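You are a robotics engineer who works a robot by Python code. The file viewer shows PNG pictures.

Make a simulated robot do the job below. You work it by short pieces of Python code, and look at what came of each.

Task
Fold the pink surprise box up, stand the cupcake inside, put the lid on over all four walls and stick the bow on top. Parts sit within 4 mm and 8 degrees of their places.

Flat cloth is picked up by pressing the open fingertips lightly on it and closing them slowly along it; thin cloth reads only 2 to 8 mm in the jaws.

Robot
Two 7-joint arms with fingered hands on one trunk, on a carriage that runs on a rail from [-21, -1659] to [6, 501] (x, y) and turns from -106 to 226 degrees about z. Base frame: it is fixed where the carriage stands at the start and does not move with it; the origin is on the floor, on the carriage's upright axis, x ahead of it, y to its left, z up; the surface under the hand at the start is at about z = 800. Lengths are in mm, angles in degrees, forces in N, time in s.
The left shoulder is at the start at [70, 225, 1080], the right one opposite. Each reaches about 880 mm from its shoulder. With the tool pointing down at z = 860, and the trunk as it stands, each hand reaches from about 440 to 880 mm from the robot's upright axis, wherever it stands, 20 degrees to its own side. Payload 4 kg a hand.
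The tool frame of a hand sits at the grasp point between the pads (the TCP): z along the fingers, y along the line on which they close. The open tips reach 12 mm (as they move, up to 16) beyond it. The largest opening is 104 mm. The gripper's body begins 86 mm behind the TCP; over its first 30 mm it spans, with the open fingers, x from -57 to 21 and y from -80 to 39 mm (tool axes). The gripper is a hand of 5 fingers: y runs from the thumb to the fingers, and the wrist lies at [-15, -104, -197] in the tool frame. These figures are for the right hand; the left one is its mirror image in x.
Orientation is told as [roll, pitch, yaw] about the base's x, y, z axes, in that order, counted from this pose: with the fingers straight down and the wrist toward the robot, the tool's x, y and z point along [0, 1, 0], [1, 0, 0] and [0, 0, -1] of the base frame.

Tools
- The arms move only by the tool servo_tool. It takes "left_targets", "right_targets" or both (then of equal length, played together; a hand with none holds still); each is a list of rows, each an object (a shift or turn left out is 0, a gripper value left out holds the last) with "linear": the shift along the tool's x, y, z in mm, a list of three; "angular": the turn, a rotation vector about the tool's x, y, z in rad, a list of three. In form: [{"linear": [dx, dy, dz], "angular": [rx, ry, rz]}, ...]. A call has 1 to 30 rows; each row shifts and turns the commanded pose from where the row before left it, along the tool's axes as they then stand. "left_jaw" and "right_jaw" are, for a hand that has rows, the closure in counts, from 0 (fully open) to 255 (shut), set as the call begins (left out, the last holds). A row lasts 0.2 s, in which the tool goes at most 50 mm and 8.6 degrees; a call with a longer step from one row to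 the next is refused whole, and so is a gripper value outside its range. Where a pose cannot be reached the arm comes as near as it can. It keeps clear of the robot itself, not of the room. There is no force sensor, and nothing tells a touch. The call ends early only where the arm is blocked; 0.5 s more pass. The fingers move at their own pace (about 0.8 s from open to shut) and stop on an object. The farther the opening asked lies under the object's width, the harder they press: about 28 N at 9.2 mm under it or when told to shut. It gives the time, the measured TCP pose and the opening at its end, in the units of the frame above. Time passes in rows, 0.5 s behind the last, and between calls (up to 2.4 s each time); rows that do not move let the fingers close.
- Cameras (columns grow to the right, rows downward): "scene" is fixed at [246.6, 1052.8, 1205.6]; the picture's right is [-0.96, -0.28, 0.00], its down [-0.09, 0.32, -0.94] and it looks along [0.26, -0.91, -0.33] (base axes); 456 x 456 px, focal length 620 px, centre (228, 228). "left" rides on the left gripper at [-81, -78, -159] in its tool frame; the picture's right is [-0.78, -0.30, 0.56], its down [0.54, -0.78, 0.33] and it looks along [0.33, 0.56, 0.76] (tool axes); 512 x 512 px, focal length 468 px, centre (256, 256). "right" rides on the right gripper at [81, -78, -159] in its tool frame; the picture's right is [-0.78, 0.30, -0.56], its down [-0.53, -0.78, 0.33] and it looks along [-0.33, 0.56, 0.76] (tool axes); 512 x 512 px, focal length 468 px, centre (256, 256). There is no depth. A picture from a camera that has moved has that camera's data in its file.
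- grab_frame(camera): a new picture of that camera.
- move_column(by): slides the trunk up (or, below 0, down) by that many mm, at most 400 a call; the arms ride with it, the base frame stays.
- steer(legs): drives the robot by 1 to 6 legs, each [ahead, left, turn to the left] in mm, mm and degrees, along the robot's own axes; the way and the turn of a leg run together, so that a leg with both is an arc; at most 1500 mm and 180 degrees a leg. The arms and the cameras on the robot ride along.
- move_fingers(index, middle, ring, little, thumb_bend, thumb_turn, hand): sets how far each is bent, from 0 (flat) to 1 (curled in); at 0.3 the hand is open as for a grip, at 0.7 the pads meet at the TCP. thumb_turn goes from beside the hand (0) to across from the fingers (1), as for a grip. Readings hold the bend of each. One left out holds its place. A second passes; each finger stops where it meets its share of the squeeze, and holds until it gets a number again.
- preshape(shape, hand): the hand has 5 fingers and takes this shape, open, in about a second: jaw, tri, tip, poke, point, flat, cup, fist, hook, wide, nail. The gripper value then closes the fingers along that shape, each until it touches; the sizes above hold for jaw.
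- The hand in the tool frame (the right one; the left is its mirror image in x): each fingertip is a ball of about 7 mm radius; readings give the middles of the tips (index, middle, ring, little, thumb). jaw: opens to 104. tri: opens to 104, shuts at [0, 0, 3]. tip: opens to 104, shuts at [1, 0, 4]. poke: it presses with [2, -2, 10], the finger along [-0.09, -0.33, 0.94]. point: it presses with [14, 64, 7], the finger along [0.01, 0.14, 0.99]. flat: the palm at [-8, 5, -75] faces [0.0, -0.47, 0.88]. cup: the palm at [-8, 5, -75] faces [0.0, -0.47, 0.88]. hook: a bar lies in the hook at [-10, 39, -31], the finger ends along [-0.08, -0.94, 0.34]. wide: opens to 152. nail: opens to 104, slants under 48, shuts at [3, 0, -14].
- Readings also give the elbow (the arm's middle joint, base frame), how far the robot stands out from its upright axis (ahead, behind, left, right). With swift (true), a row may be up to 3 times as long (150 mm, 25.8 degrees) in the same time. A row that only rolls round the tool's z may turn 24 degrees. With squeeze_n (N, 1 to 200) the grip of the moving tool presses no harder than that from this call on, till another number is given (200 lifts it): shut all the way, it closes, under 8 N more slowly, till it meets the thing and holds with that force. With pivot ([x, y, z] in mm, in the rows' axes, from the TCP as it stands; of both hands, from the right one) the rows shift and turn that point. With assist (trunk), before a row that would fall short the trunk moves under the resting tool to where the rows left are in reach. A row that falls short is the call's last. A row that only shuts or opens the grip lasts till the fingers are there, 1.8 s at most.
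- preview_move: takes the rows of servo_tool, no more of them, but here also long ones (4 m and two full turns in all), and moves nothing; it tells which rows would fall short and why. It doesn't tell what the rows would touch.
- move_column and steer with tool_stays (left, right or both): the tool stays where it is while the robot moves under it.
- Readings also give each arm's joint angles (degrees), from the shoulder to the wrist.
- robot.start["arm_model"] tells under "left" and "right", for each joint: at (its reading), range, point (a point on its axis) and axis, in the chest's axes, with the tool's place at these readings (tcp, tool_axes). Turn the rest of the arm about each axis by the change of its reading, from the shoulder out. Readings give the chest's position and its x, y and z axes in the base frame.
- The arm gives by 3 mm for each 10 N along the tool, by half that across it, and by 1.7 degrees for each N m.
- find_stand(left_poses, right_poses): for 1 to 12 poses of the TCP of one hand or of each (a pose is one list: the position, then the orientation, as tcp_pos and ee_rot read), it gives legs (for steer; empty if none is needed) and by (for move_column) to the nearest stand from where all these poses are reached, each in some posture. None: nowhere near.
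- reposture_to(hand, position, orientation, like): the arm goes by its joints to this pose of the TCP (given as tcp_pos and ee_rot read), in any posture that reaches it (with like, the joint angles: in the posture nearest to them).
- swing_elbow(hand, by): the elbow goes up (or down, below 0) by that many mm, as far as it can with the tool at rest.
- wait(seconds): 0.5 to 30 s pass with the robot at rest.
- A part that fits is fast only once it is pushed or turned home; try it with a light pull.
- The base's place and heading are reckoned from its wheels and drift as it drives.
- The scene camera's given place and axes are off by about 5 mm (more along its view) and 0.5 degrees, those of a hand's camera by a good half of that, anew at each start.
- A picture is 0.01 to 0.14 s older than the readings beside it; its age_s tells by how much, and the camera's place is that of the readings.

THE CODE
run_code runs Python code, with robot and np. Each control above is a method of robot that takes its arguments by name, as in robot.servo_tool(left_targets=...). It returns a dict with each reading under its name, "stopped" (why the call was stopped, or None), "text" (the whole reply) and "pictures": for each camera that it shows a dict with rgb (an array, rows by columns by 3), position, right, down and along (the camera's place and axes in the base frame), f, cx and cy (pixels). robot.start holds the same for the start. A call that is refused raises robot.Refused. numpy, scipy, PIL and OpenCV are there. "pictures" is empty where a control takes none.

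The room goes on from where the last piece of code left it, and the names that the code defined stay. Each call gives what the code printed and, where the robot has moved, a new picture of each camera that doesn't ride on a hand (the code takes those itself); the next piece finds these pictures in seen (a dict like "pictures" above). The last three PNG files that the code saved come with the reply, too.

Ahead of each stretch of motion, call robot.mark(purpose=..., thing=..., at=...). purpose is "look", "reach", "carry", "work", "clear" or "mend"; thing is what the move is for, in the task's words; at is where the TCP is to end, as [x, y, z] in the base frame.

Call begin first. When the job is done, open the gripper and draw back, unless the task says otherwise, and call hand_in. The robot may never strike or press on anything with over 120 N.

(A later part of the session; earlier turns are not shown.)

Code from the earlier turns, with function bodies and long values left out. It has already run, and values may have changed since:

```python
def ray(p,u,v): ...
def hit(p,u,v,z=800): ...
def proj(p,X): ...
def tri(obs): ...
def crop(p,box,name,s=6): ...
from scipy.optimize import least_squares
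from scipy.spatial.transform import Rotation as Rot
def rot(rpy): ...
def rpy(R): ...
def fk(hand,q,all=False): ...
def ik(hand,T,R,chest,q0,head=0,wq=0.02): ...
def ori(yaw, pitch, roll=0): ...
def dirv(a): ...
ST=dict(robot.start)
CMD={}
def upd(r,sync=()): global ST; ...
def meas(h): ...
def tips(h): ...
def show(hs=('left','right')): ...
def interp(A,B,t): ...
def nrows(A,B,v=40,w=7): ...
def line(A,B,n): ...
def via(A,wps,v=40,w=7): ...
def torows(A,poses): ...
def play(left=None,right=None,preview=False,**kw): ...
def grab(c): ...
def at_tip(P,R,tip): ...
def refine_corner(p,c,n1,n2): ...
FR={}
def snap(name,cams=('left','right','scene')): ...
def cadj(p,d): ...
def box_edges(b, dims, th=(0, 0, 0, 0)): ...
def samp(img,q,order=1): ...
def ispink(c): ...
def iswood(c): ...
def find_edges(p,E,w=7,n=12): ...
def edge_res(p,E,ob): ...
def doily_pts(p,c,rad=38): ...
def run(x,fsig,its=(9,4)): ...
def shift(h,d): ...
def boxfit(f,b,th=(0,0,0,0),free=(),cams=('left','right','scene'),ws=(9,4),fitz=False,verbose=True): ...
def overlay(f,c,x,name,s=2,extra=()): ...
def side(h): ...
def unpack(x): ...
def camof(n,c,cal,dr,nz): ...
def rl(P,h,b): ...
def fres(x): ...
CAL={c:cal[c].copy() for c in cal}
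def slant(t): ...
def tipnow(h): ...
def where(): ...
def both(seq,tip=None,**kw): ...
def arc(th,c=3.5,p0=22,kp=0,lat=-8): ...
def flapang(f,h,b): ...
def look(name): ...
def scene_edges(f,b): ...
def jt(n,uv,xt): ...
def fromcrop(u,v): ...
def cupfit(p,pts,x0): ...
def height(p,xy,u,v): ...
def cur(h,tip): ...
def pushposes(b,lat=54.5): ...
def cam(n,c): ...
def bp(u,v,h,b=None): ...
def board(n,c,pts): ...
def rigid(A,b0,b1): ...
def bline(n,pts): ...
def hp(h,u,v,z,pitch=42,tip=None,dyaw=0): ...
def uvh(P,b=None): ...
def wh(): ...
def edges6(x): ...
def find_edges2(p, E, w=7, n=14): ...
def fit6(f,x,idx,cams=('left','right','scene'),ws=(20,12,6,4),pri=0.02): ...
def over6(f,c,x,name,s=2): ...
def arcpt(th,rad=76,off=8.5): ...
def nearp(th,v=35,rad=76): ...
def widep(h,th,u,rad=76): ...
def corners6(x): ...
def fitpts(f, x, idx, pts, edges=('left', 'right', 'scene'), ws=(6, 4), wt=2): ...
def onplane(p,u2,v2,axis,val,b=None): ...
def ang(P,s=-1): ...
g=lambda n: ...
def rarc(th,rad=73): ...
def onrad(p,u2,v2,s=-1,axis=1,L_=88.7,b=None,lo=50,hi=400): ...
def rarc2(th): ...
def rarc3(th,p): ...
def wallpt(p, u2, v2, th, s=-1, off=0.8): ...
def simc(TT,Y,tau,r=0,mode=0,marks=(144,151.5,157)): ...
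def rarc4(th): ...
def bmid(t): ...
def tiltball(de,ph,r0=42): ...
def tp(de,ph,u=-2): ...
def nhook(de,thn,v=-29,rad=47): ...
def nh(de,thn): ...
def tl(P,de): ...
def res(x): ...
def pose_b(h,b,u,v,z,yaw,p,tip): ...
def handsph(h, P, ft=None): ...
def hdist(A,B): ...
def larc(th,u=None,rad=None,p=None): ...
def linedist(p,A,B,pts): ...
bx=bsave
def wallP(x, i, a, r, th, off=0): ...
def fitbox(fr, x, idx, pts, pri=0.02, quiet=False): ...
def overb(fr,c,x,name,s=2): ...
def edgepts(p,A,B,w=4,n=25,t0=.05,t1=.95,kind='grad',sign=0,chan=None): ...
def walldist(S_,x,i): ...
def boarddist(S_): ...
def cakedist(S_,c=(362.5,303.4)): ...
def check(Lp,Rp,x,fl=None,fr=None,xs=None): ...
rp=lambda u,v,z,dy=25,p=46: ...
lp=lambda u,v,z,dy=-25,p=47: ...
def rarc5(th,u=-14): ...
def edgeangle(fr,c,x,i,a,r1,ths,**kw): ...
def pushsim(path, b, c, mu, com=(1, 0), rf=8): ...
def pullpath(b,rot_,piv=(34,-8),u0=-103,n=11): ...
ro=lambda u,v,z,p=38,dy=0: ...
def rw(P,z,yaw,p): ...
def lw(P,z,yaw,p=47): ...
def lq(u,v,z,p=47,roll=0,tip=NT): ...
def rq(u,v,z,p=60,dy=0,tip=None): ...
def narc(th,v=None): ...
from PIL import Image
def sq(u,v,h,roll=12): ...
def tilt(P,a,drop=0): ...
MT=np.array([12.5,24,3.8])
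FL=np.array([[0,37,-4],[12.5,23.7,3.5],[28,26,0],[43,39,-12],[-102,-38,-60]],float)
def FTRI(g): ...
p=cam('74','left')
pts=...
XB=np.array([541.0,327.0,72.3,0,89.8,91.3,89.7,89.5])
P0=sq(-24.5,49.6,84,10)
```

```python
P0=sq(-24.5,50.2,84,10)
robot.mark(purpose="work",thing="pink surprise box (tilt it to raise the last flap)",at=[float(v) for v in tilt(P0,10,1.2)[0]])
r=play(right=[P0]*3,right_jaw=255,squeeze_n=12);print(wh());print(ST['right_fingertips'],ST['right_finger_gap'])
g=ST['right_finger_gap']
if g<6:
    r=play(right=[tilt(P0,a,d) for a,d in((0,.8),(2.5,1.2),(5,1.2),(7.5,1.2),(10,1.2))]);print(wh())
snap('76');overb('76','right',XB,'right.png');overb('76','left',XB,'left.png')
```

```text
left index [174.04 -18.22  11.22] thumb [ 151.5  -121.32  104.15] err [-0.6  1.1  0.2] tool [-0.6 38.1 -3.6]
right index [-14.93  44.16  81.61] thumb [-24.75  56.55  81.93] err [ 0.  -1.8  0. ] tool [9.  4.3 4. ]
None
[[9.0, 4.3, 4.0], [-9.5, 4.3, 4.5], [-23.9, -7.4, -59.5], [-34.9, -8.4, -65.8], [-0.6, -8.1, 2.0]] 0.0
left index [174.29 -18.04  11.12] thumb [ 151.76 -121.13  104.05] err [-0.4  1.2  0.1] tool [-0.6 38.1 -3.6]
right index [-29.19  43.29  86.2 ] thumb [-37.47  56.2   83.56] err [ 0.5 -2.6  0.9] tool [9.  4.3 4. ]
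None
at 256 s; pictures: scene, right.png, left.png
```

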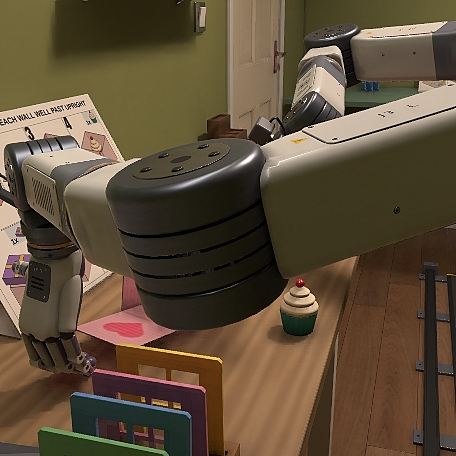

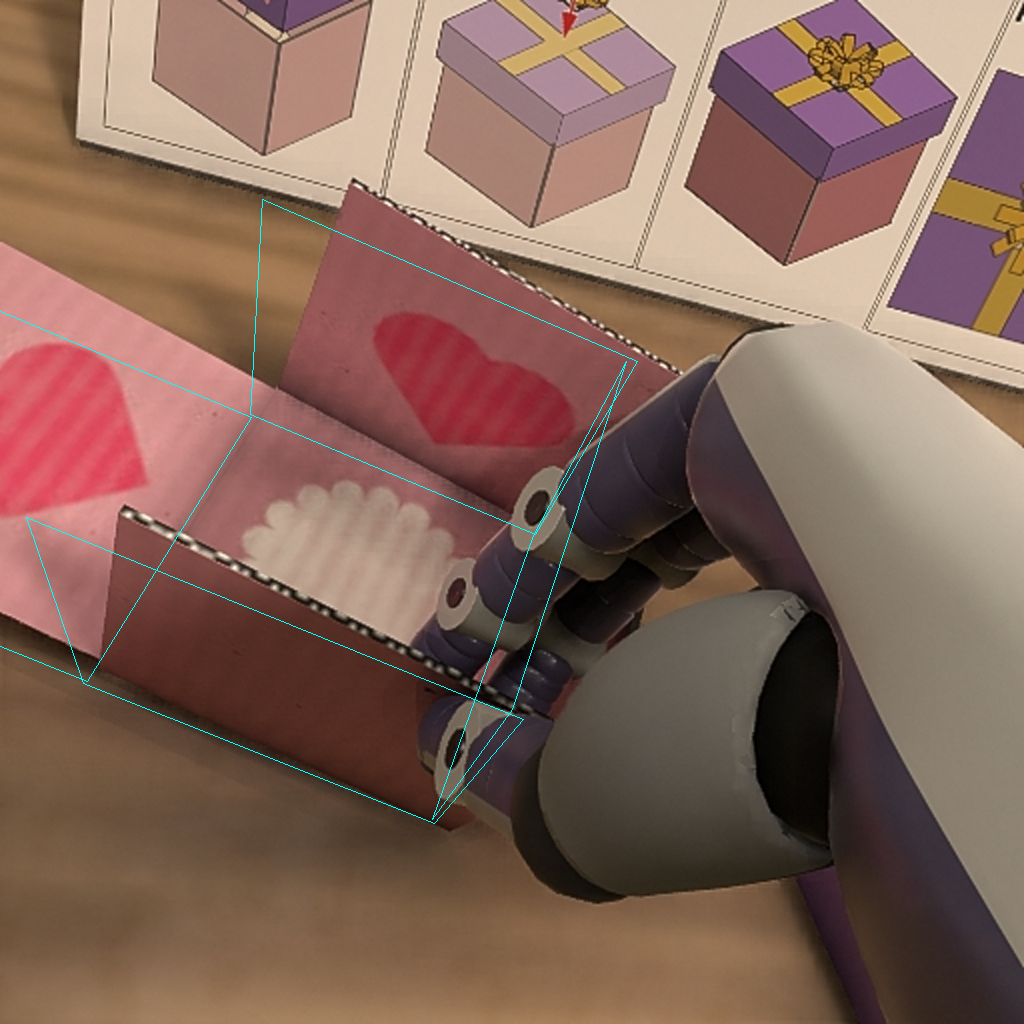

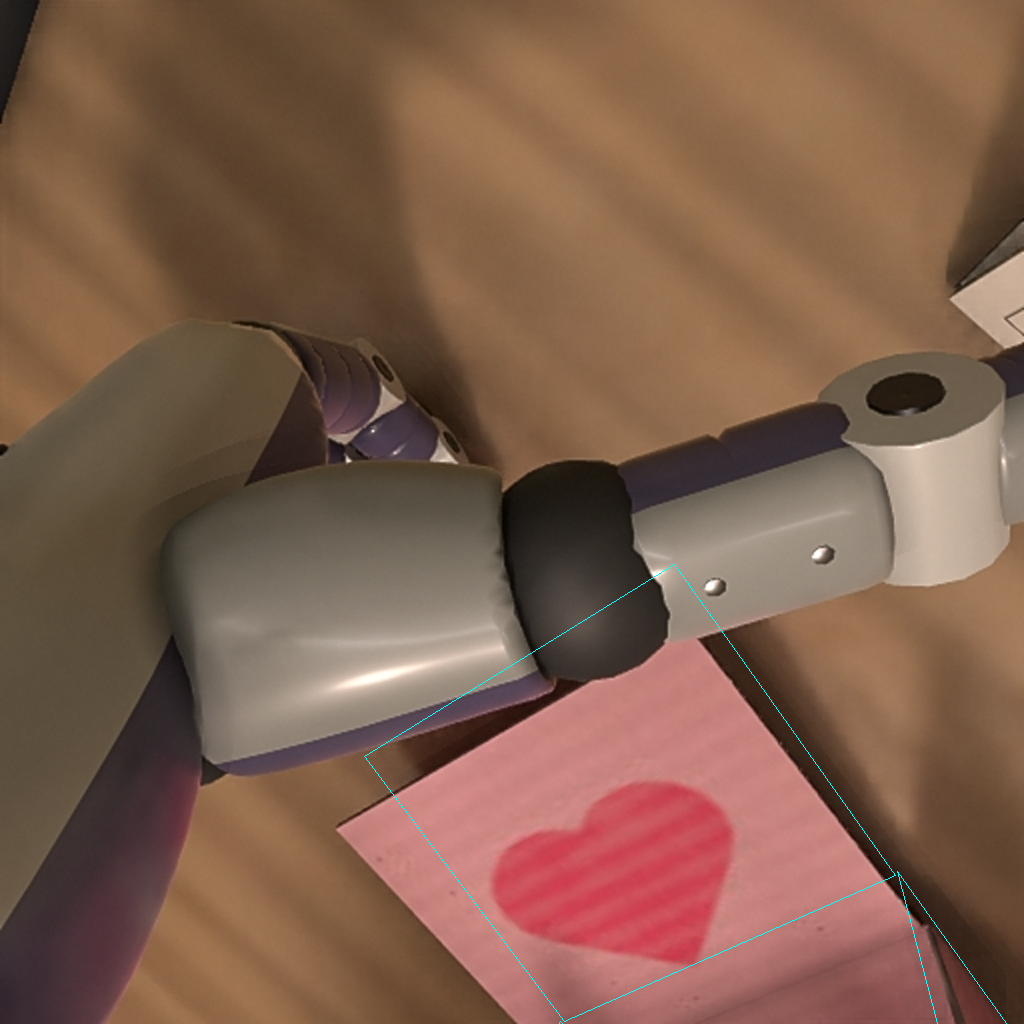

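```python
Q=tri([(cam('76','left'),337/2,828/2),(cam('76','scene'),78,327)]) if False else None
def tri2(obs):
    A=[];b=[]
    for p,u,v in obs:
        d=np.array(p['along'])+(u-p['cx'])/p['f']*np.array(p['right'])+(v-p['cy'])/p['f']*np.array(p['down']);d/=np.linalg.norm(d);M=np.eye(3)-np.outer(d,d);A.append(M);b.append(M@np.array(p['position']))
    X=np.linalg.lstsq(np.vstack(A),np.concatenate(b),rcond=None)[0];return X,[round(float(np.linalg.norm(M@X-bb)),1) for M,bb in zip(A,b)]
Q,e=tri2([(cam('76','left'),337/2,828/2),(cam('76','scene'),78.5,327)]);print(uvh(Q),e)
for h in(25,30,35): print(h,uvh(hit(cam('76','left'),337/2,828/2,800+h)))
print(uvh(hit(cam('76','left'),925/2,925/2,800+18)),uvh(hit(cam('76','right'),450/2,828/2,800)))
crop(cam('76','scene'),(20,270,200,400),'a.png',6)
def farc(th,v=-7.5,off=8.2):
    rad=np.interp(th,[15,40,60,100,156],[72,72,72,70,62]);p=np.interp(th,[15,60,110,156],[42,48,52,52]);r_,z=arcpt(th,rad,off);return lq(r_-.65,v,z-.75,p,0,MT)
ths=[18,30,45,60,75,90,105,120,135,147,156]
xs=[]
for t in ths: x=XB.copy();x[3]=t;xs.append(x)
check([farc(t) for t in ths],[P0],XB,FL,FTRI(0),xs)
```

```text
[156.93   4.88  68.11] [12.5, 12.5]
25 [133.06  49.35  25.  ]
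30 [134.47  45.28  30.  ]
35 [135.88  41.2   35.  ]
[ 47.67 -51.42  18.  ] [-54.6   48.71   0.  ]
0 hh 114.7 L [-0.3, 77.1, 161.3, 73.8] 52.7 220.0 R [96.2, -1.7, 3.9, 62.2] 202.9 94.1
1 hh 116.2 L [-0.2, 73.2, 156.4, 70.0] 60.4 216.0 R [96.2, -1.7, 3.9, 62.2] 202.9 94.1
2 hh 116.3 L [-0.1, 65.1, 146.3, 62.1] 69.7 209.1 R [95.7, -1.7, 3.9, 62.2] 202.9 94.1
3 hh 106.1 L [-0.0, 54.4, 132.4, 51.8] 78.2 200.4 R [89.6, -1.7, 3.9, 62.2] 202.9 94.1
4 hh 88.9 L [0.1, 43.2, 115.5, 41.4] 85.2 189.8 R [76.8, -1.7, 3.9, 62.2] 202.9 94.1
5 hh 71.2 L [0.2, 31.5, 97.3, 28.8] 90.2 178.3 R [58.2, -1.7, 3.9, 62.2] 202.9 94.1
6 hh 55.1 L [0.3, 20.7, 79.1, 21.8] 92.5 166.2 R [35.5, -1.7, 3.9, 62.2] 202.9 94.1
7 hh 44.0 L [0.4, 18.1, 62.8, 19.7] 92.1 153.8 R [13.7, -1.7, 3.9, 62.2] 202.9 94.1
8 hh 39.6 L [0.5, 17.1, 49.3, 17.2] 89.5 143.6 R [9.4, -1.7, 3.9, 62.2] 202.9 94.1
9 hh 41.9 L [0.5, 16.1, 41.1, 13.4] 85.9 137.5 R [21.9, -1.7, 3.9, 62.2] 202.9 94.1
10 hh 37.8 L [0.6, 15.8, 36.6, 10.3] 82.5 134.5 R [33.1, -1.7, 3.9, 62.2] 202.9 94.1
at 256 s; pictures: a.png
```

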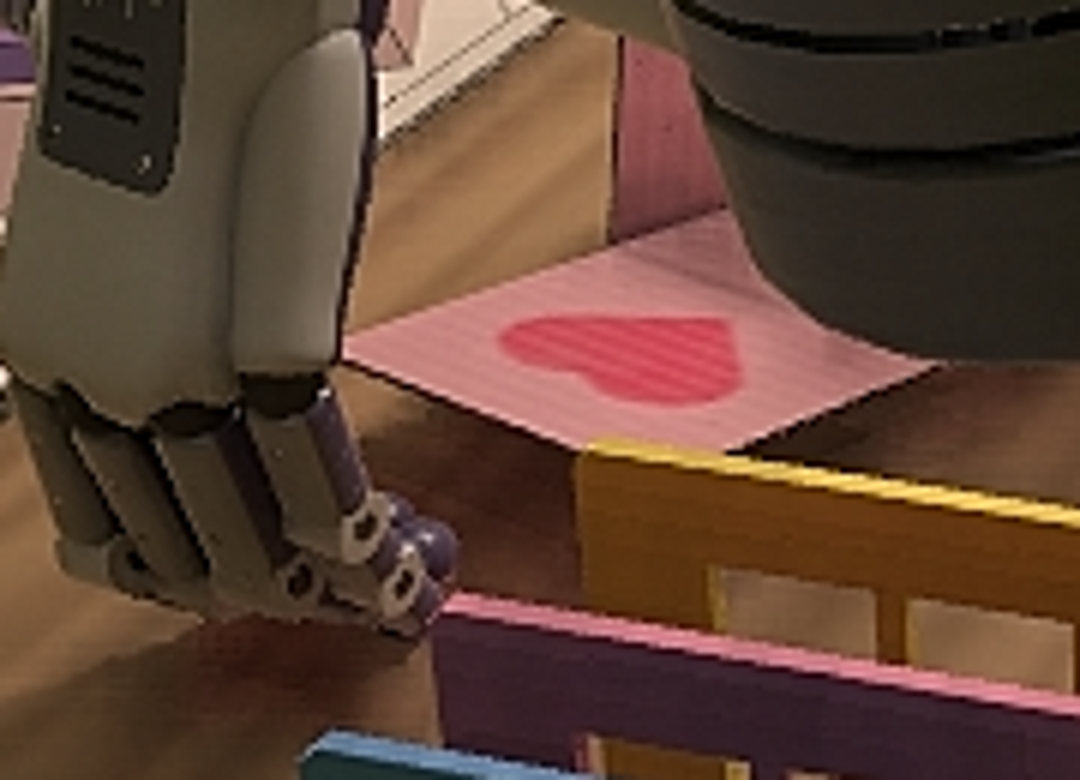

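```python
A1=lq(150,-7.5,12.8,40,0,MT);A2=lq(135,-7.5,12.8,40,0,MT);A3=lq(119,-7.5,13,40,0,MT)
Lp=[A1,A2,A3,lq(118,-7.5,15.5,41,0,MT),farc(22),farc(28),farc(38),farc(50),farc(62)]
Rp=[tilt(P0,10,1.2)]*3+[tilt(P0,a,1.2) for a in(6.5,3,0)]
robot.mark(purpose="work",thing="pink surprise box, last wall",at=[float(v) for v in Lp[-1][0]])
r=play(left=Lp,right=Rp);print(wh(),uvh(tips('left')[1]))
snap('77');x=XB.copy();x[3]=62;overb('77','right',x,'right.png');overb('77','left',x,'left.png')
```

```text
left index [104.58 -20.9   55.95] thumb [  95.29 -120.42  148.76] err [-1.1  1.3  0.1] tool [-2.2 37.6 -4.4]
right index [-14.98  44.96  81.08] thumb [-23.56  57.88  79.83] err [-0.  -0.9  0.6] tool [9.  4.3 4. ]
None [88.31 -6.93 59.47]
at 258 s; pictures: scene, right.png, left.png
```

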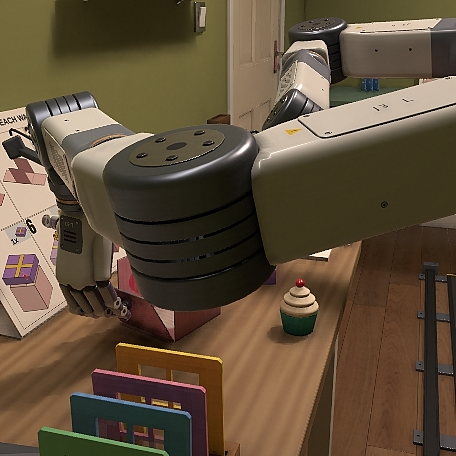

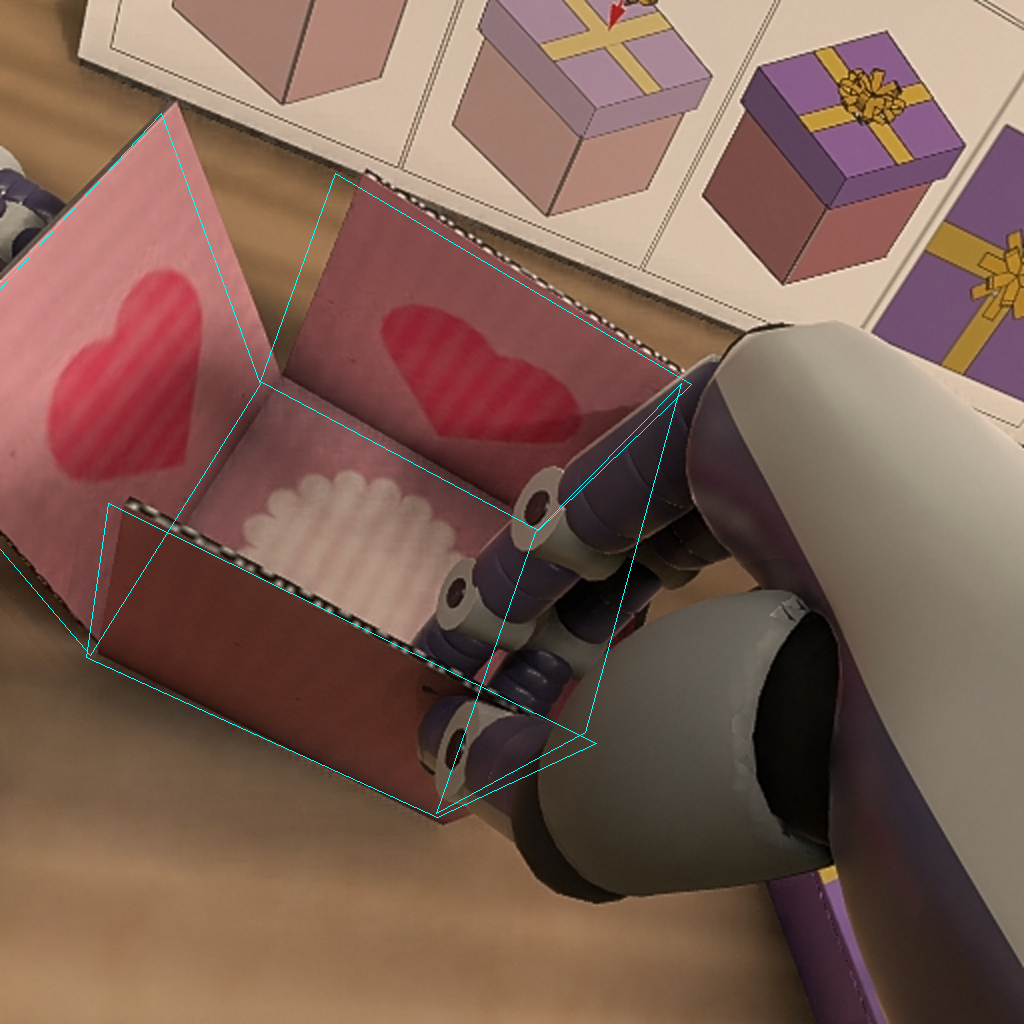

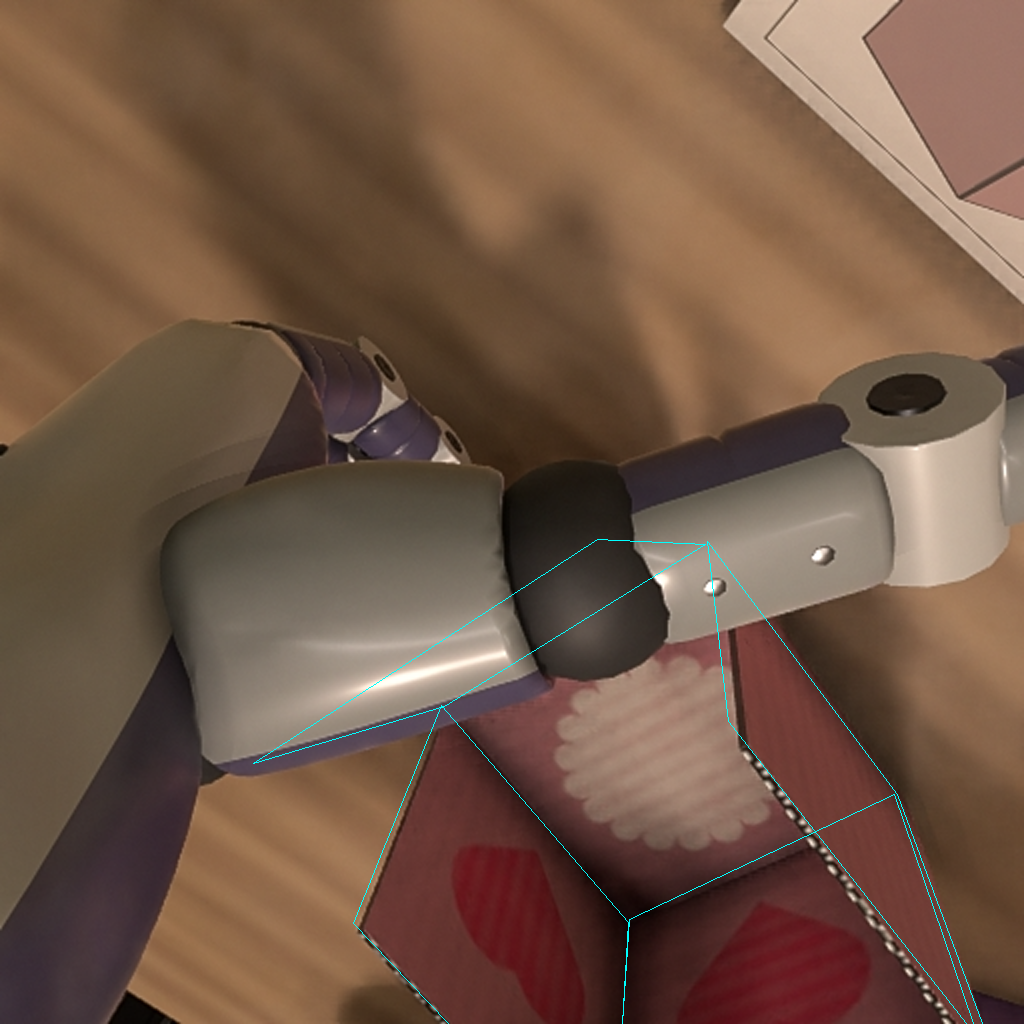

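```python
pts=[('right',3,50,'top',0,366,172),('right',3,50,.75,.75,284,372),('right',1,-50,'top',0,127,499),('right',1,-50,0,-.75,97,652),('right',1,50,0,-.75,443,824),('right',0,-48.5,'top',.75,176,101),
('left',3,50,'top',0,742,749),('left',1,-50,'top',0,358,932)]
x0=XB.copy();x0[3]=62
x=fitbox('77',x0,[0,1,2,3,4,6],pts)
x=fitbox('77',x0,[0,1,2,3,4,6],pts[:6])
crop(cam('77','right'),(0,30,380,430),'a.png',3)
```

```text
[542.39 322.59  70.    57.52  87.8   91.3   92.2   89.5 ] [-3.6  6.4 -0.5  4.4 -2.3  1.2  2.2 -2.5 -0.1 -1.7 -0.4  4.5  3.2 -3.9
  2.5 -3. ]
[542.59 322.84  70.14  57.87  88.37  91.3   89.01  89.5 ] [ 0.  -0.1 -1.1  4.  -1.3 -1.   1.9 -2.6 -0.2 -2.2 -0.4  4.2]
at 258 s; pictures: a.png
```

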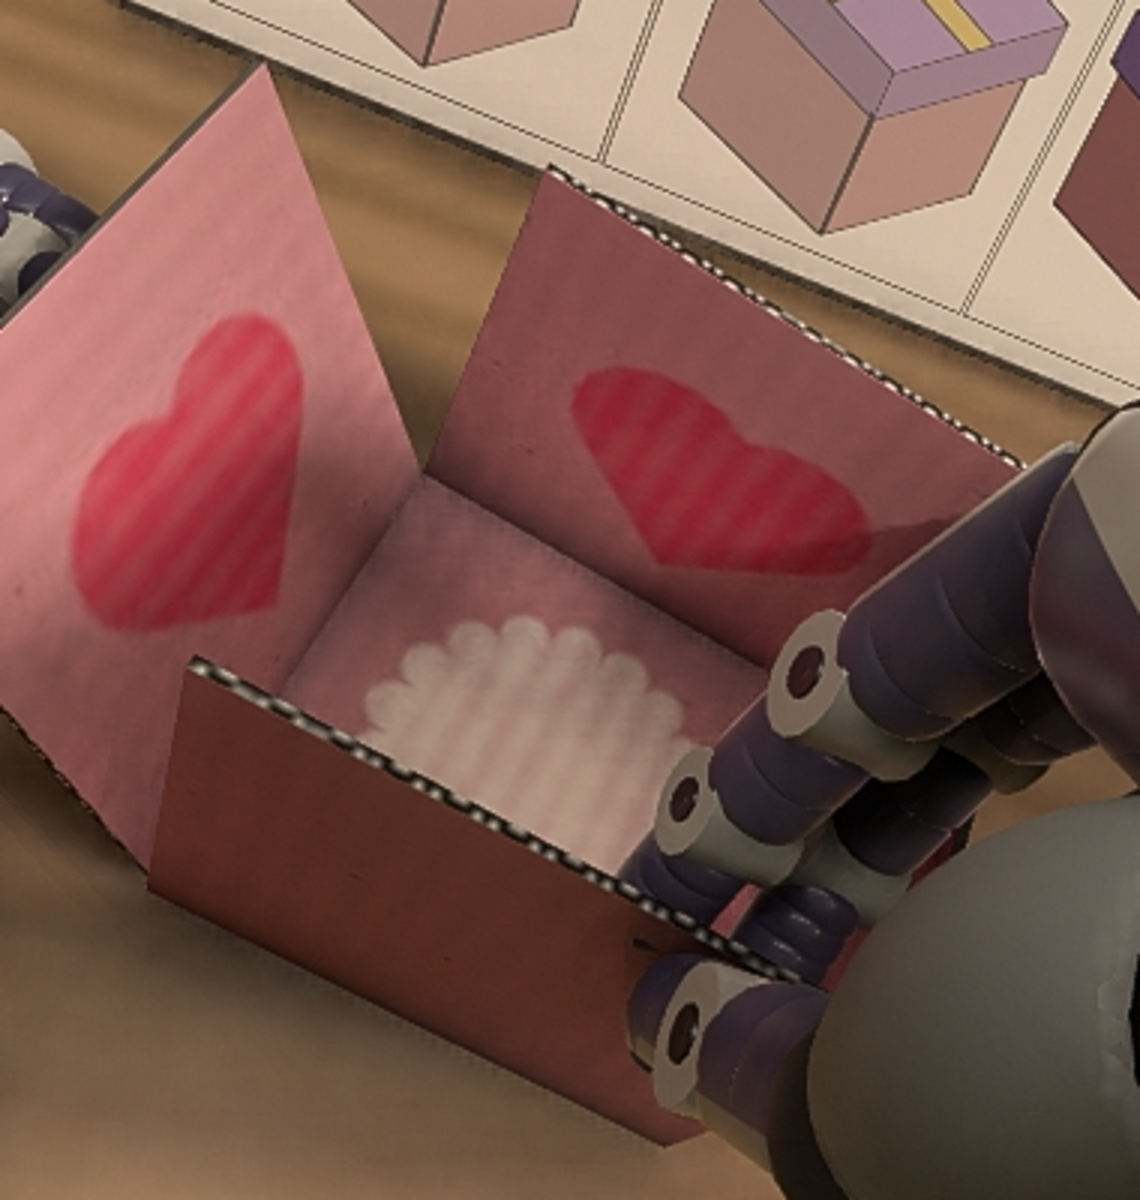

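```python
def fit6(fr,x,idx,pts,pri=.02,pri6=(.3,.1,.1)):
    x=np.array(x,float);ps={c:cam(fr,c) for c in set(p[0] for p in pts)}
    def pr(xx,e):
        c0=np.array([xx[0],xx[1],800.]);Rr=Rot.from_rotvec(np.radians(dirv(xx[2])*e[1]+dirv(xx[2]+90)*e[2])).as_matrix()
        return np.concatenate([proj(ps[c],c0+Rr@(wallP(xx,i,a,xx[7] if r=='top' else r,xx[3+i],off)-c0)+[0,0,e[0]])-np.array([u,v])/2 for c,i,a,r,off,u,v in pts])
    def g(y):
        xx=x.copy();xx[idx]=y[:-3];return np.r_[pr(xx,y[-3:]),(y[:-3]-x[idx])*pri,y[-3:]*pri6]
    y=least_squares(g,np.r_[x[idx],0,0,0]).x;x[idx]=y[:-3];print(np.round(x,2),'dz,rot u,rot v',np.round(y[-3:],2),np.round(pr(x,y[-3:]),1));return x
x=fit6('77',x0,[0,1,2,3,4,6],pts)
x=fit6('77',x0,[0,1,2,3,4,6],pts[:6])
```

```text
[541.57 323.46  70.46  59.13  90.05  91.3   90.17  89.5 ] dz,rot u,rot v [ 2.77 -1.43 -0.24] [-2.6 -0.1 -1.5  1.6 -1.5 -0.3  0.5 -1.2  0.1 -1.  -0.2  1.3  2.   2.3
  1.4  0.6]
[540.9  323.32  70.21  58.93  91.44  91.3   89.82  89.5 ] dz,rot u,rot v [ 3.9  -2.62 -0.59] [-0.5 -0.4 -0.1  0.4  0.3  0.2  0.4 -0.8 -0.3  0.5 -0.   0.1]
at 258 s; pictures: none, as the robot has not moved
```

```python
XB[:3]=[541.5,323.4,70.4];bx[:3]=XB[:3]
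Lp=[farc(t,-7) for t in(68,78,87,95,103)]
robot.mark(purpose="work",thing="pink surprise box, last wall",at=[float(v) for v in Lp[-1][0]])
r=play(left=Lp);print(wh(),uvh(tips('left')[1]))
snap('78');x=XB.copy();x[3]=103;overb('78','right',x,'right.png')
```

```text
left index [ 55.42 -17.95  64.98] thumb [  49.88 -119.43  160.75] err [-0.8  2.3  1.2] tool [-0.7 38.2 -3.2]
right index [-13.33  46.08  80.88] thumb [-22.34  58.71  79.63] err [-0.1 -1.   0.4] tool [9.  4.3 4. ]
None [40.67 -5.79 72.08]
at 260 s; pictures: scene, right.png
```

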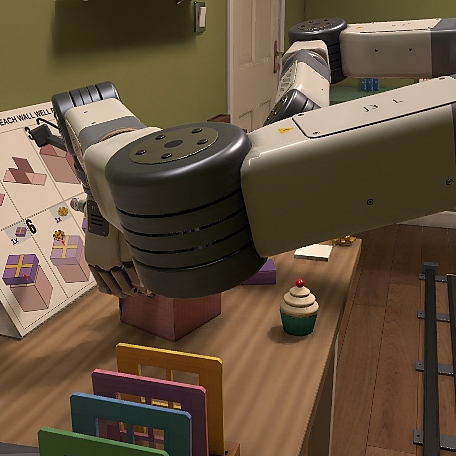

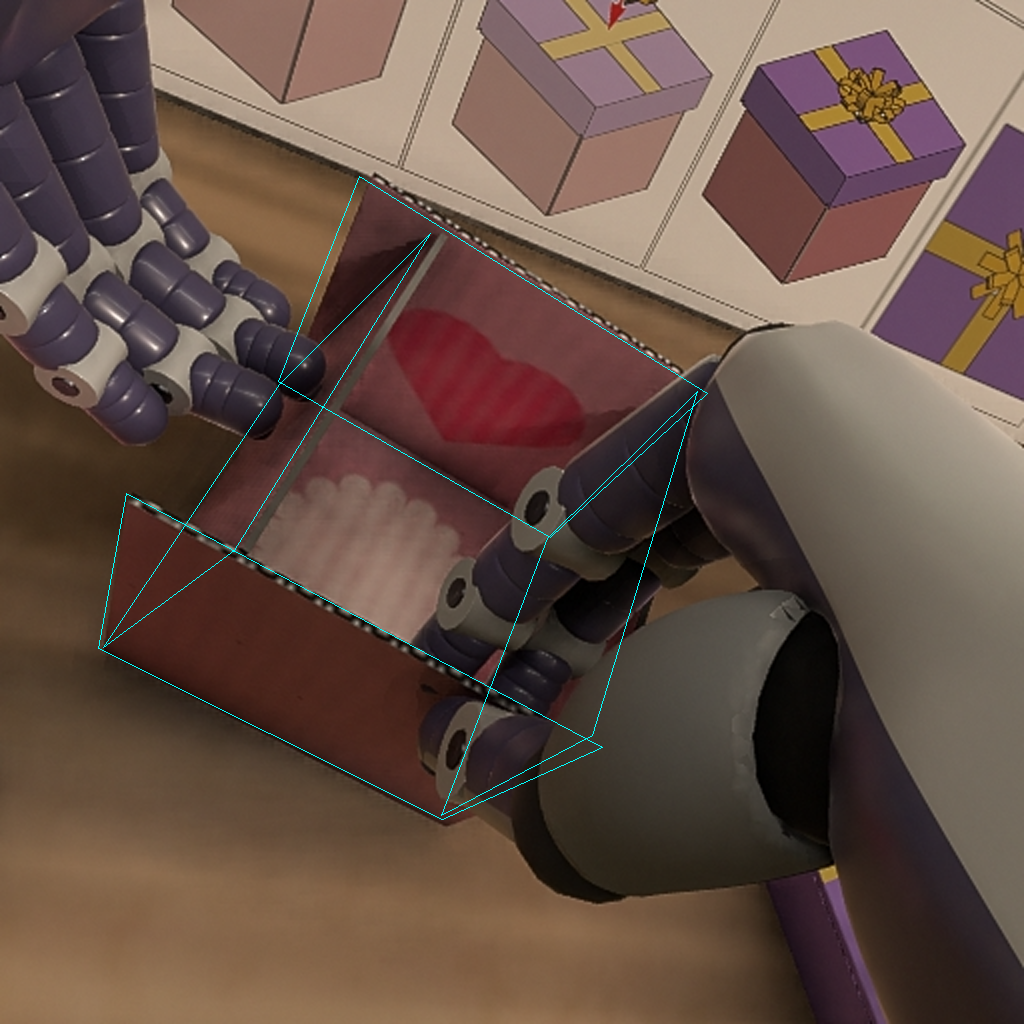

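```python
x0=XB.copy();x0[3]=103
x=fit6('78',x0,[0,1,2,3,4,6],[('right',3,50,'top',0,374,176),('right',1,-50,'top',0,130,500),('right',1,-50,0,-.75,102,652),('right',1,50,0,-.75,447,825),('right',0,-48.5,'top',0,443,235),('right',0,48.5,'top',0,243,553)])
XB[:3]=[541.2,322.4,70.0];bx[:3]=XB[:3]
Lp=[farc(t,-7.5) for t in(113,125,136,145,152,156)]
robot.mark(purpose="work",thing="pink surprise box, last wall",at=[float(v) for v in Lp[-1][0]])
r=play(left=Lp);print(wh(),[uvh(t) for t in tips('left')[:4]])
snap('79');x=XB.copy();x[3]=155;overb('79','right',x,'right.png')
```

```text
[540.67 321.68  69.8  103.02  88.89  91.3   89.28  89.5 ] dz,rot u,rot v [ 1.58 -0.27 -0.14] [-0.6 -0.5  0.3  0.2  0.6 -0.6 -0.5  0.8 -0.1  0.2  0.1 -0.1]
left index [  9.91 -22.98  27.62] thumb [   5.88 -121.79  121.48] err [-0.7  0.6 -0.6] tool [-3.8 37.1 -4.3]
right index [-12.33  45.01  80.6 ] thumb [-22.1   58.57  79.63] err [-0.5 -1.   0.4] tool [9.6 5.3 4.4]
None [array([  9.91, -22.98,  27.62]), array([ -8.09, -10.55,  35.17]), array([-1.53,  8.46, 34.9 ]), array([17.17, 23.7 , 31.32])]
at 262 s; pictures: scene, right.png
```

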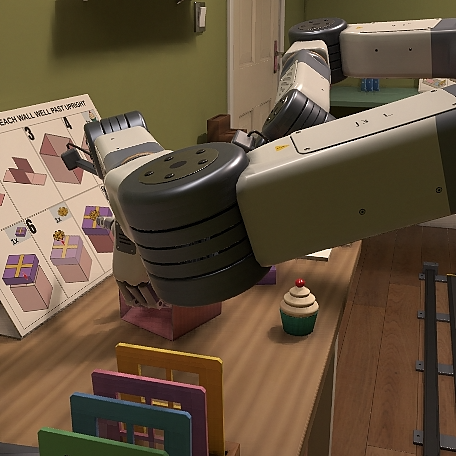

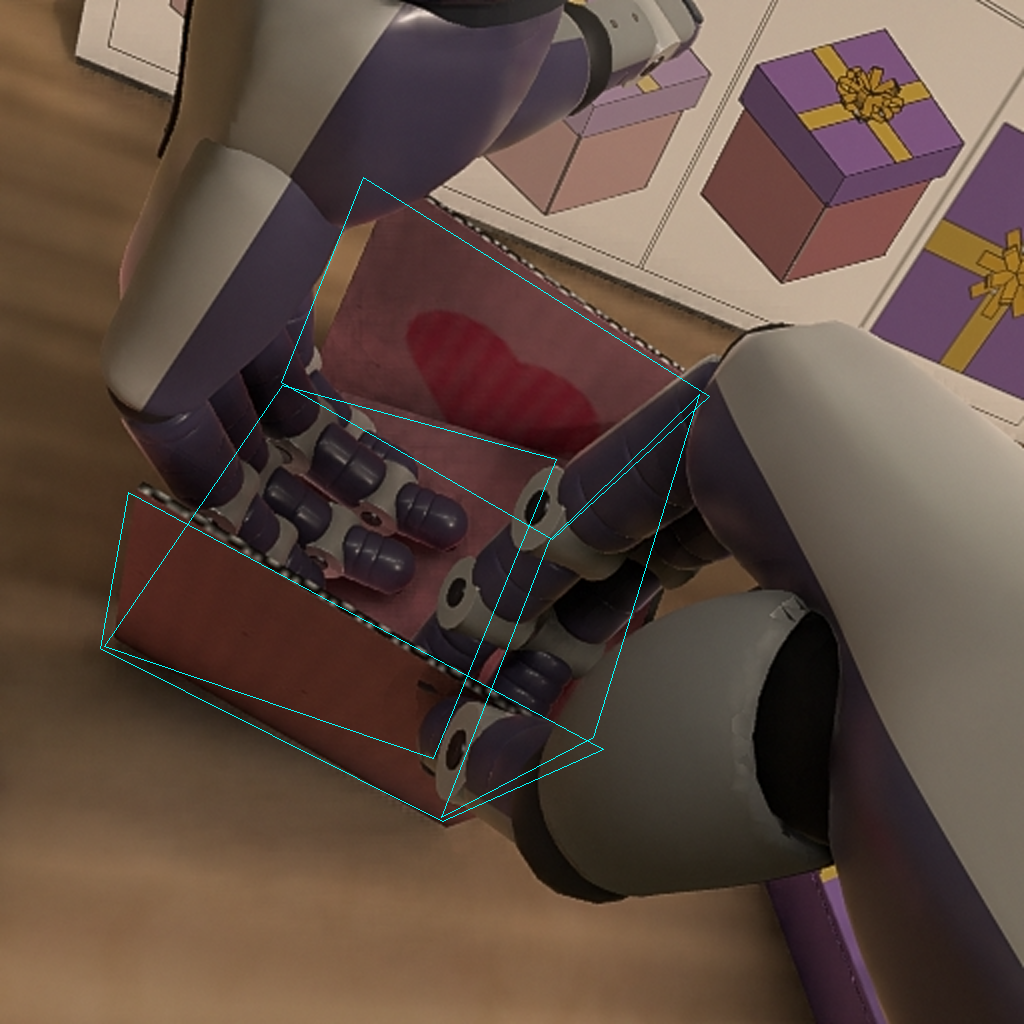

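```python
x0=XB.copy();x0[3]=155
pts=[('right',3,50,'top',0,396,178),('right',1,-50,'top',0,143,485),('right',1,-50,0,-.75,113,636),('right',1,50,0,-.75,448,826)]
x=fit6('79',x0,[0,1,2],pts)
x=fitbox('79',x0,[0,1,2,4,6],pts,pri=.2)
overb('79','right',x,'right.png');overb('79','left',x,'left.png')
print(ST['left_fingertips'],ST['left_bend'])
```

```text
[541.99 318.    67.1  155.    89.8   91.3   89.7   89.5 ] dz,rot u,rot v [ 2.03 -1.58 -0.07] [-0.4 -0.5  0.3 -0.   0.9  0.3 -1.   0.3]
[542.33 318.12  67.29 155.    88.33  91.3   89.01  89.5 ] [-0.1 -0.1  0.1  0.1  0.8  0.5 -1.1 -0.3]
[[-3.8, 37.1, -4.3], [8.7, 20.1, 5.2], [27.7, 24.5, 0.3], [42.9, 39.0, -12.1], [-101.9, -39.7, -59.7]] [0.51, 0.59, 0.56, 0.47, 0.34, 0.16]
at 262 s; pictures: right.png, left.png
```

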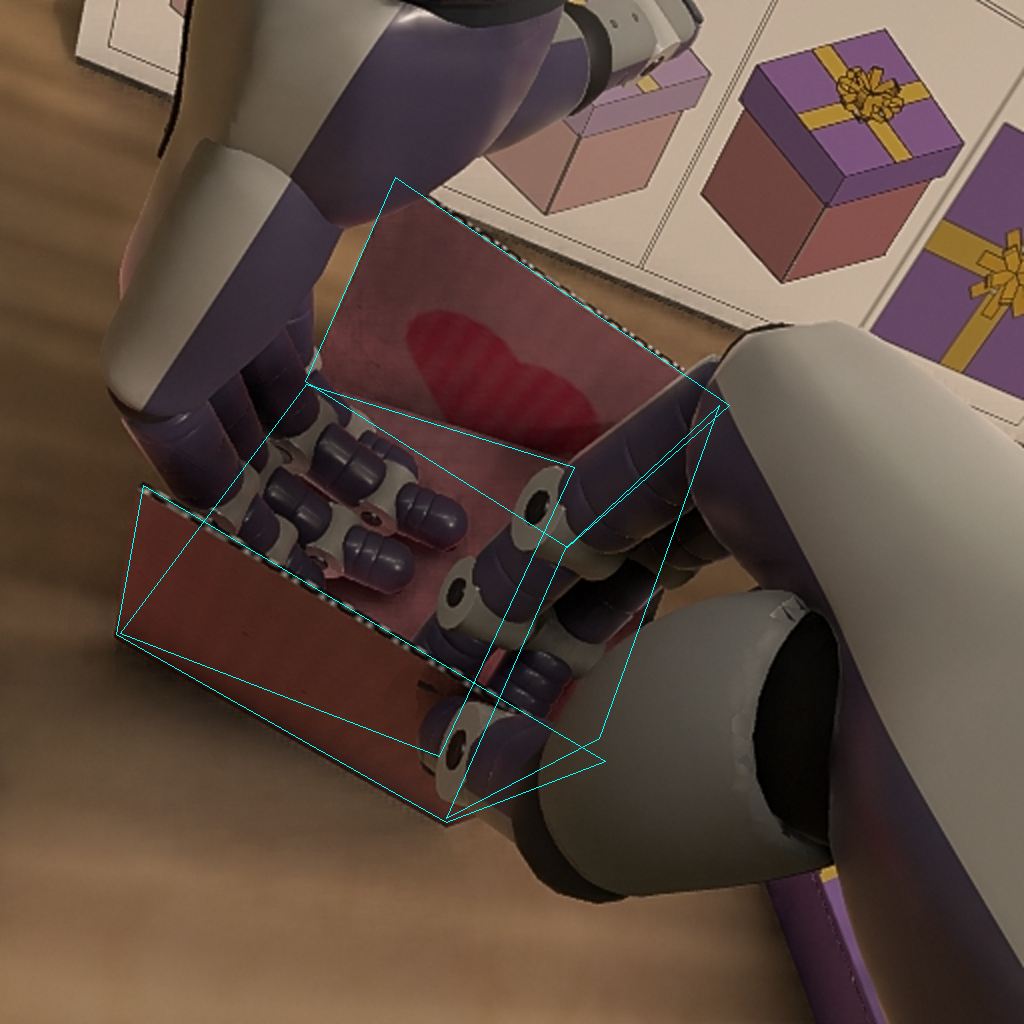

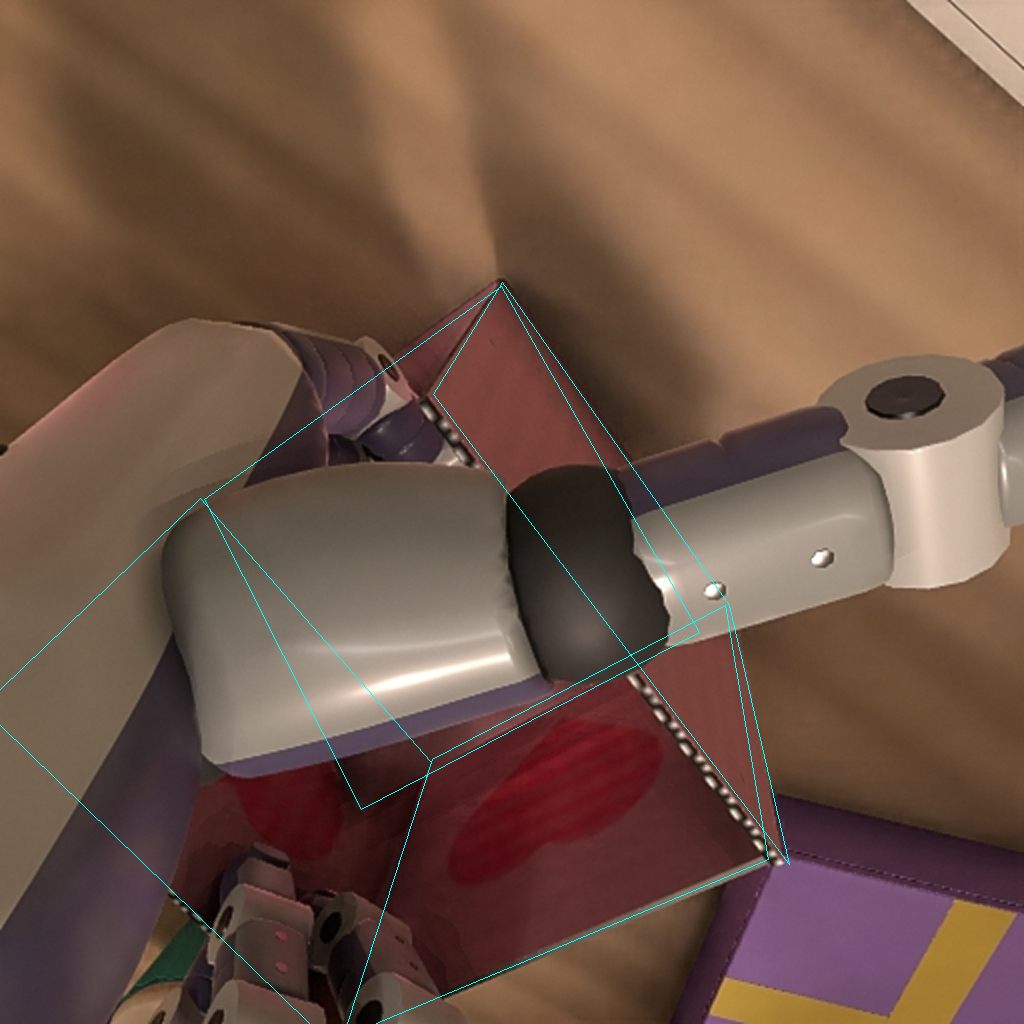

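```python
XB[:3]=[542.2,318.1,67.2];bx[:3]=XB[:3]
for t in tips('left')[:4]:
    u,v,h=uvh(t);d=np.hypot(49.35-u,h-.75);print(np.round([u,v,h],1),round(180-np.degrees(np.arctan2(h-.75,49.35-u)-np.arcsin(7.75/d)),1))
print([uvh(t) for t in tips('right')[[0,1,4]]])
x=XB.copy();x[3]=155
print(edgeangle('79','right',x,0,-48.5,75,[152,154,156,158],t0=.45,t1=1))
check([meas('left')],[meas('right')],x)
```

```text
[ 14.6 -19.9  27.6] 152.4
[-4.  -8.3 35.2] 154.2
[ 1.6 11.  34.9] 152.0
[19.6 27.1 31.3] 144.7
[array([-10.93,  46.95,  80.6 ]), array([-29.99,  46.42,  77.92]), array([-21.36,  60.  ,  79.63])]
[(152, 25, np.float64(3.82), np.float64(-2.19), np.float64(0.07)), (154, 25, np.float64(0.97), np.float64(-2.17), np.float64(0.07)), (156, 25, np.float64(-0.95), np.float64(-2.64), np.float64(0.07)), (158, 25, np.float64(1.77), np.float64(-3.49), np.float64(1.41))]
0 hh 34.3 L [0.6, 10.3, 36.5, 17.4] 83.3 133.7 R [31.3, -5.4, 8.1, 62.5] 203.0 93.0
at 262 s; pictures: none, as the robot has not moved
```

```python
Pn=shift('left',dirv(bx[2])*-.6+np.array([0,0,-1.4]))
robot.mark(purpose="work",thing="pink surprise box, last wall (hold the crease)",at=[float(v) for v in Pn[0]])
r=play(left=[Pn]);print(wh(),uvh(tips('left')[1]))
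r=robot.wait(seconds=7);upd(r)
Lp=[farc(t,-6.5) for t in(150,138,124,110,97,86,76)]
robot.mark(purpose="clear",thing="pink surprise box, last wall",at=[float(v) for v in Lp[-1][0]])
r=play(left=Lp);print(wh(),uvh(tips('left')[1]))
snap('80');x=XB.copy();x[3]=91;overb('80','right',x,'right.png');overb('80','left',x,'left.png')
```

```text
left index [ 15.5  -16.76  26.97] thumb [  17.75 -118.68  120.83] err [0.8 0.5 0.7] tool [-0.6 37.6 -4. ]
right index [-10.88  47.08  80.7 ] thumb [-21.31  60.14  79.73] err [-0.4 -0.9  0.5] tool [9.6 5.3 4.4]
None [-0.1  -4.97 34.68]
left index [ 89.32 -19.75  61.99] thumb [  81.91 -120.45  156.25] err [-0.2  1.  -0.1] tool [-1.7 38.1 -3.8]
right index [-10.89  46.73  80.33] thumb [-21.84  58.25  80.89] err [-0.4 -1.2  0.2] tool [9.6 5.3 4.4]
None [74.24 -6.72 67.48]
at 271 s; pictures: scene, right.png, left.png
```

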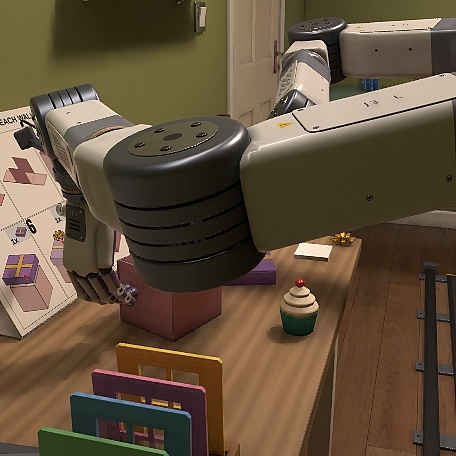

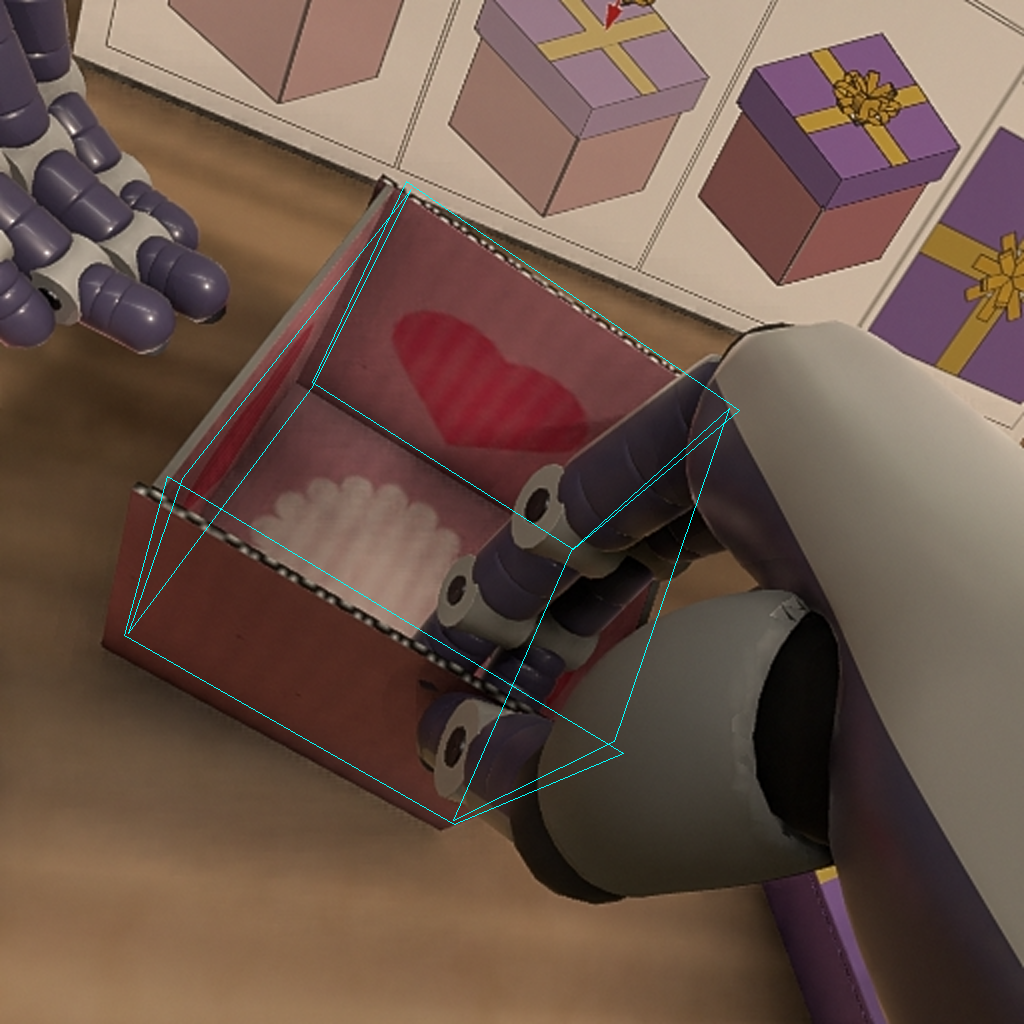

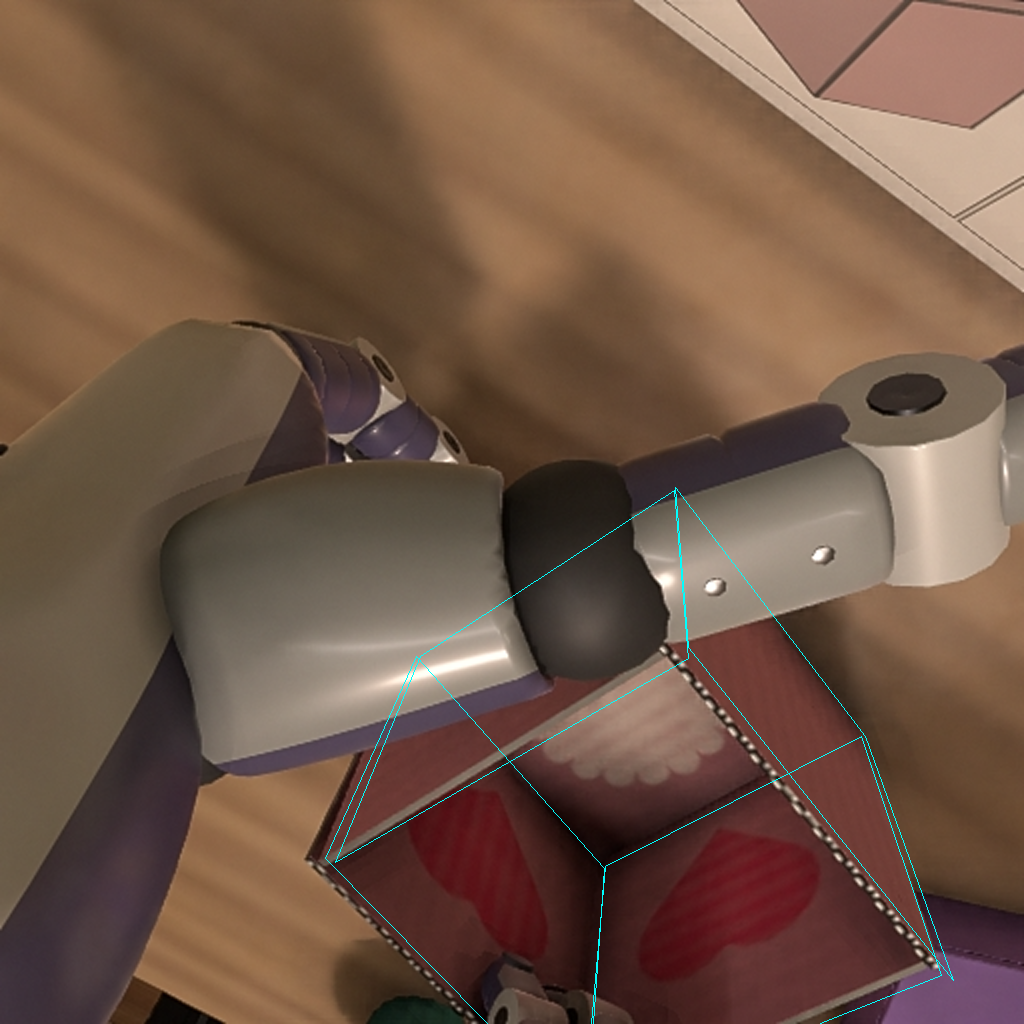

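```python
crop(cam('80','scene'),(265,265,335,345),'a.png',12)
for n,c,f in(('23','left','b.png'),):
    Image.fromarray(cam(n,c)['rgb']).resize((1024,1024),Image.LANCZOS).save(f)
def toolhit(n,h,u,v,x):
    st=FR[n]['st'];T=np.array(st[h+'_tcp_pos']);R=rot(st[h+'_ee_rot']);o,d=ray(cam(n,h),u/2,v/2);o=R.T@(o-T);d=R.T@d;return np.round(o+d*(x-o[0])/d[0],1)
for n,pp in(('74',[(560,437),(483,512),(468,585),(427,832),(420,808)]),('75',[(553,450),(477,532),(460,605),(434,810),(433,782)]),('76',[(538,507),(457,592),(455,748)])):
    print(n,FR[n]['st']['right_fingertips'],[toolhit(n,'right',u,v,18).tolist() for u,v in pp])
```

```text
74 [[9.0, 22.7, 4.2], [-8.1, 22.5, 3.6], [-24.5, -6.6, -55.7], [-36.5, -9.0, -62.7], [-0.6, -23.1, 3.1]] [[18.0, 37.2, -35.4], [18.0, 29.0, -14.3], [18.0, 9.8, -20.4], [18.0, -36.5, -38.0], [18.0, -32.6, -33.3]]
75 [[8.0, 16.7, 4.6], [-9.0, 17.1, 3.7], [-24.5, -6.6, -55.7], [-35.6, -8.0, -61.3], [-0.1, -18.4, 2.3]] [[18.0, 37.0, -29.6], [18.0, 25.8, -9.3], [18.0, 6.7, -14.7], [18.0, -34.2, -33.2], [18.0, -29.5, -29.7]]
76 [[9.0, 4.3, 4.0], [-9.5, 4.3, 4.5], [-24.6, -3.8, -65.3], [-37.3, -4.5, -71.0], [0.3, -8.6, 3.7]] [[18.0, 17.9, -38.0], [18.0, 7.0, -18.4], [18.0, -26.5, -39.0]]
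at 271 s; pictures: a.png, b.png
```

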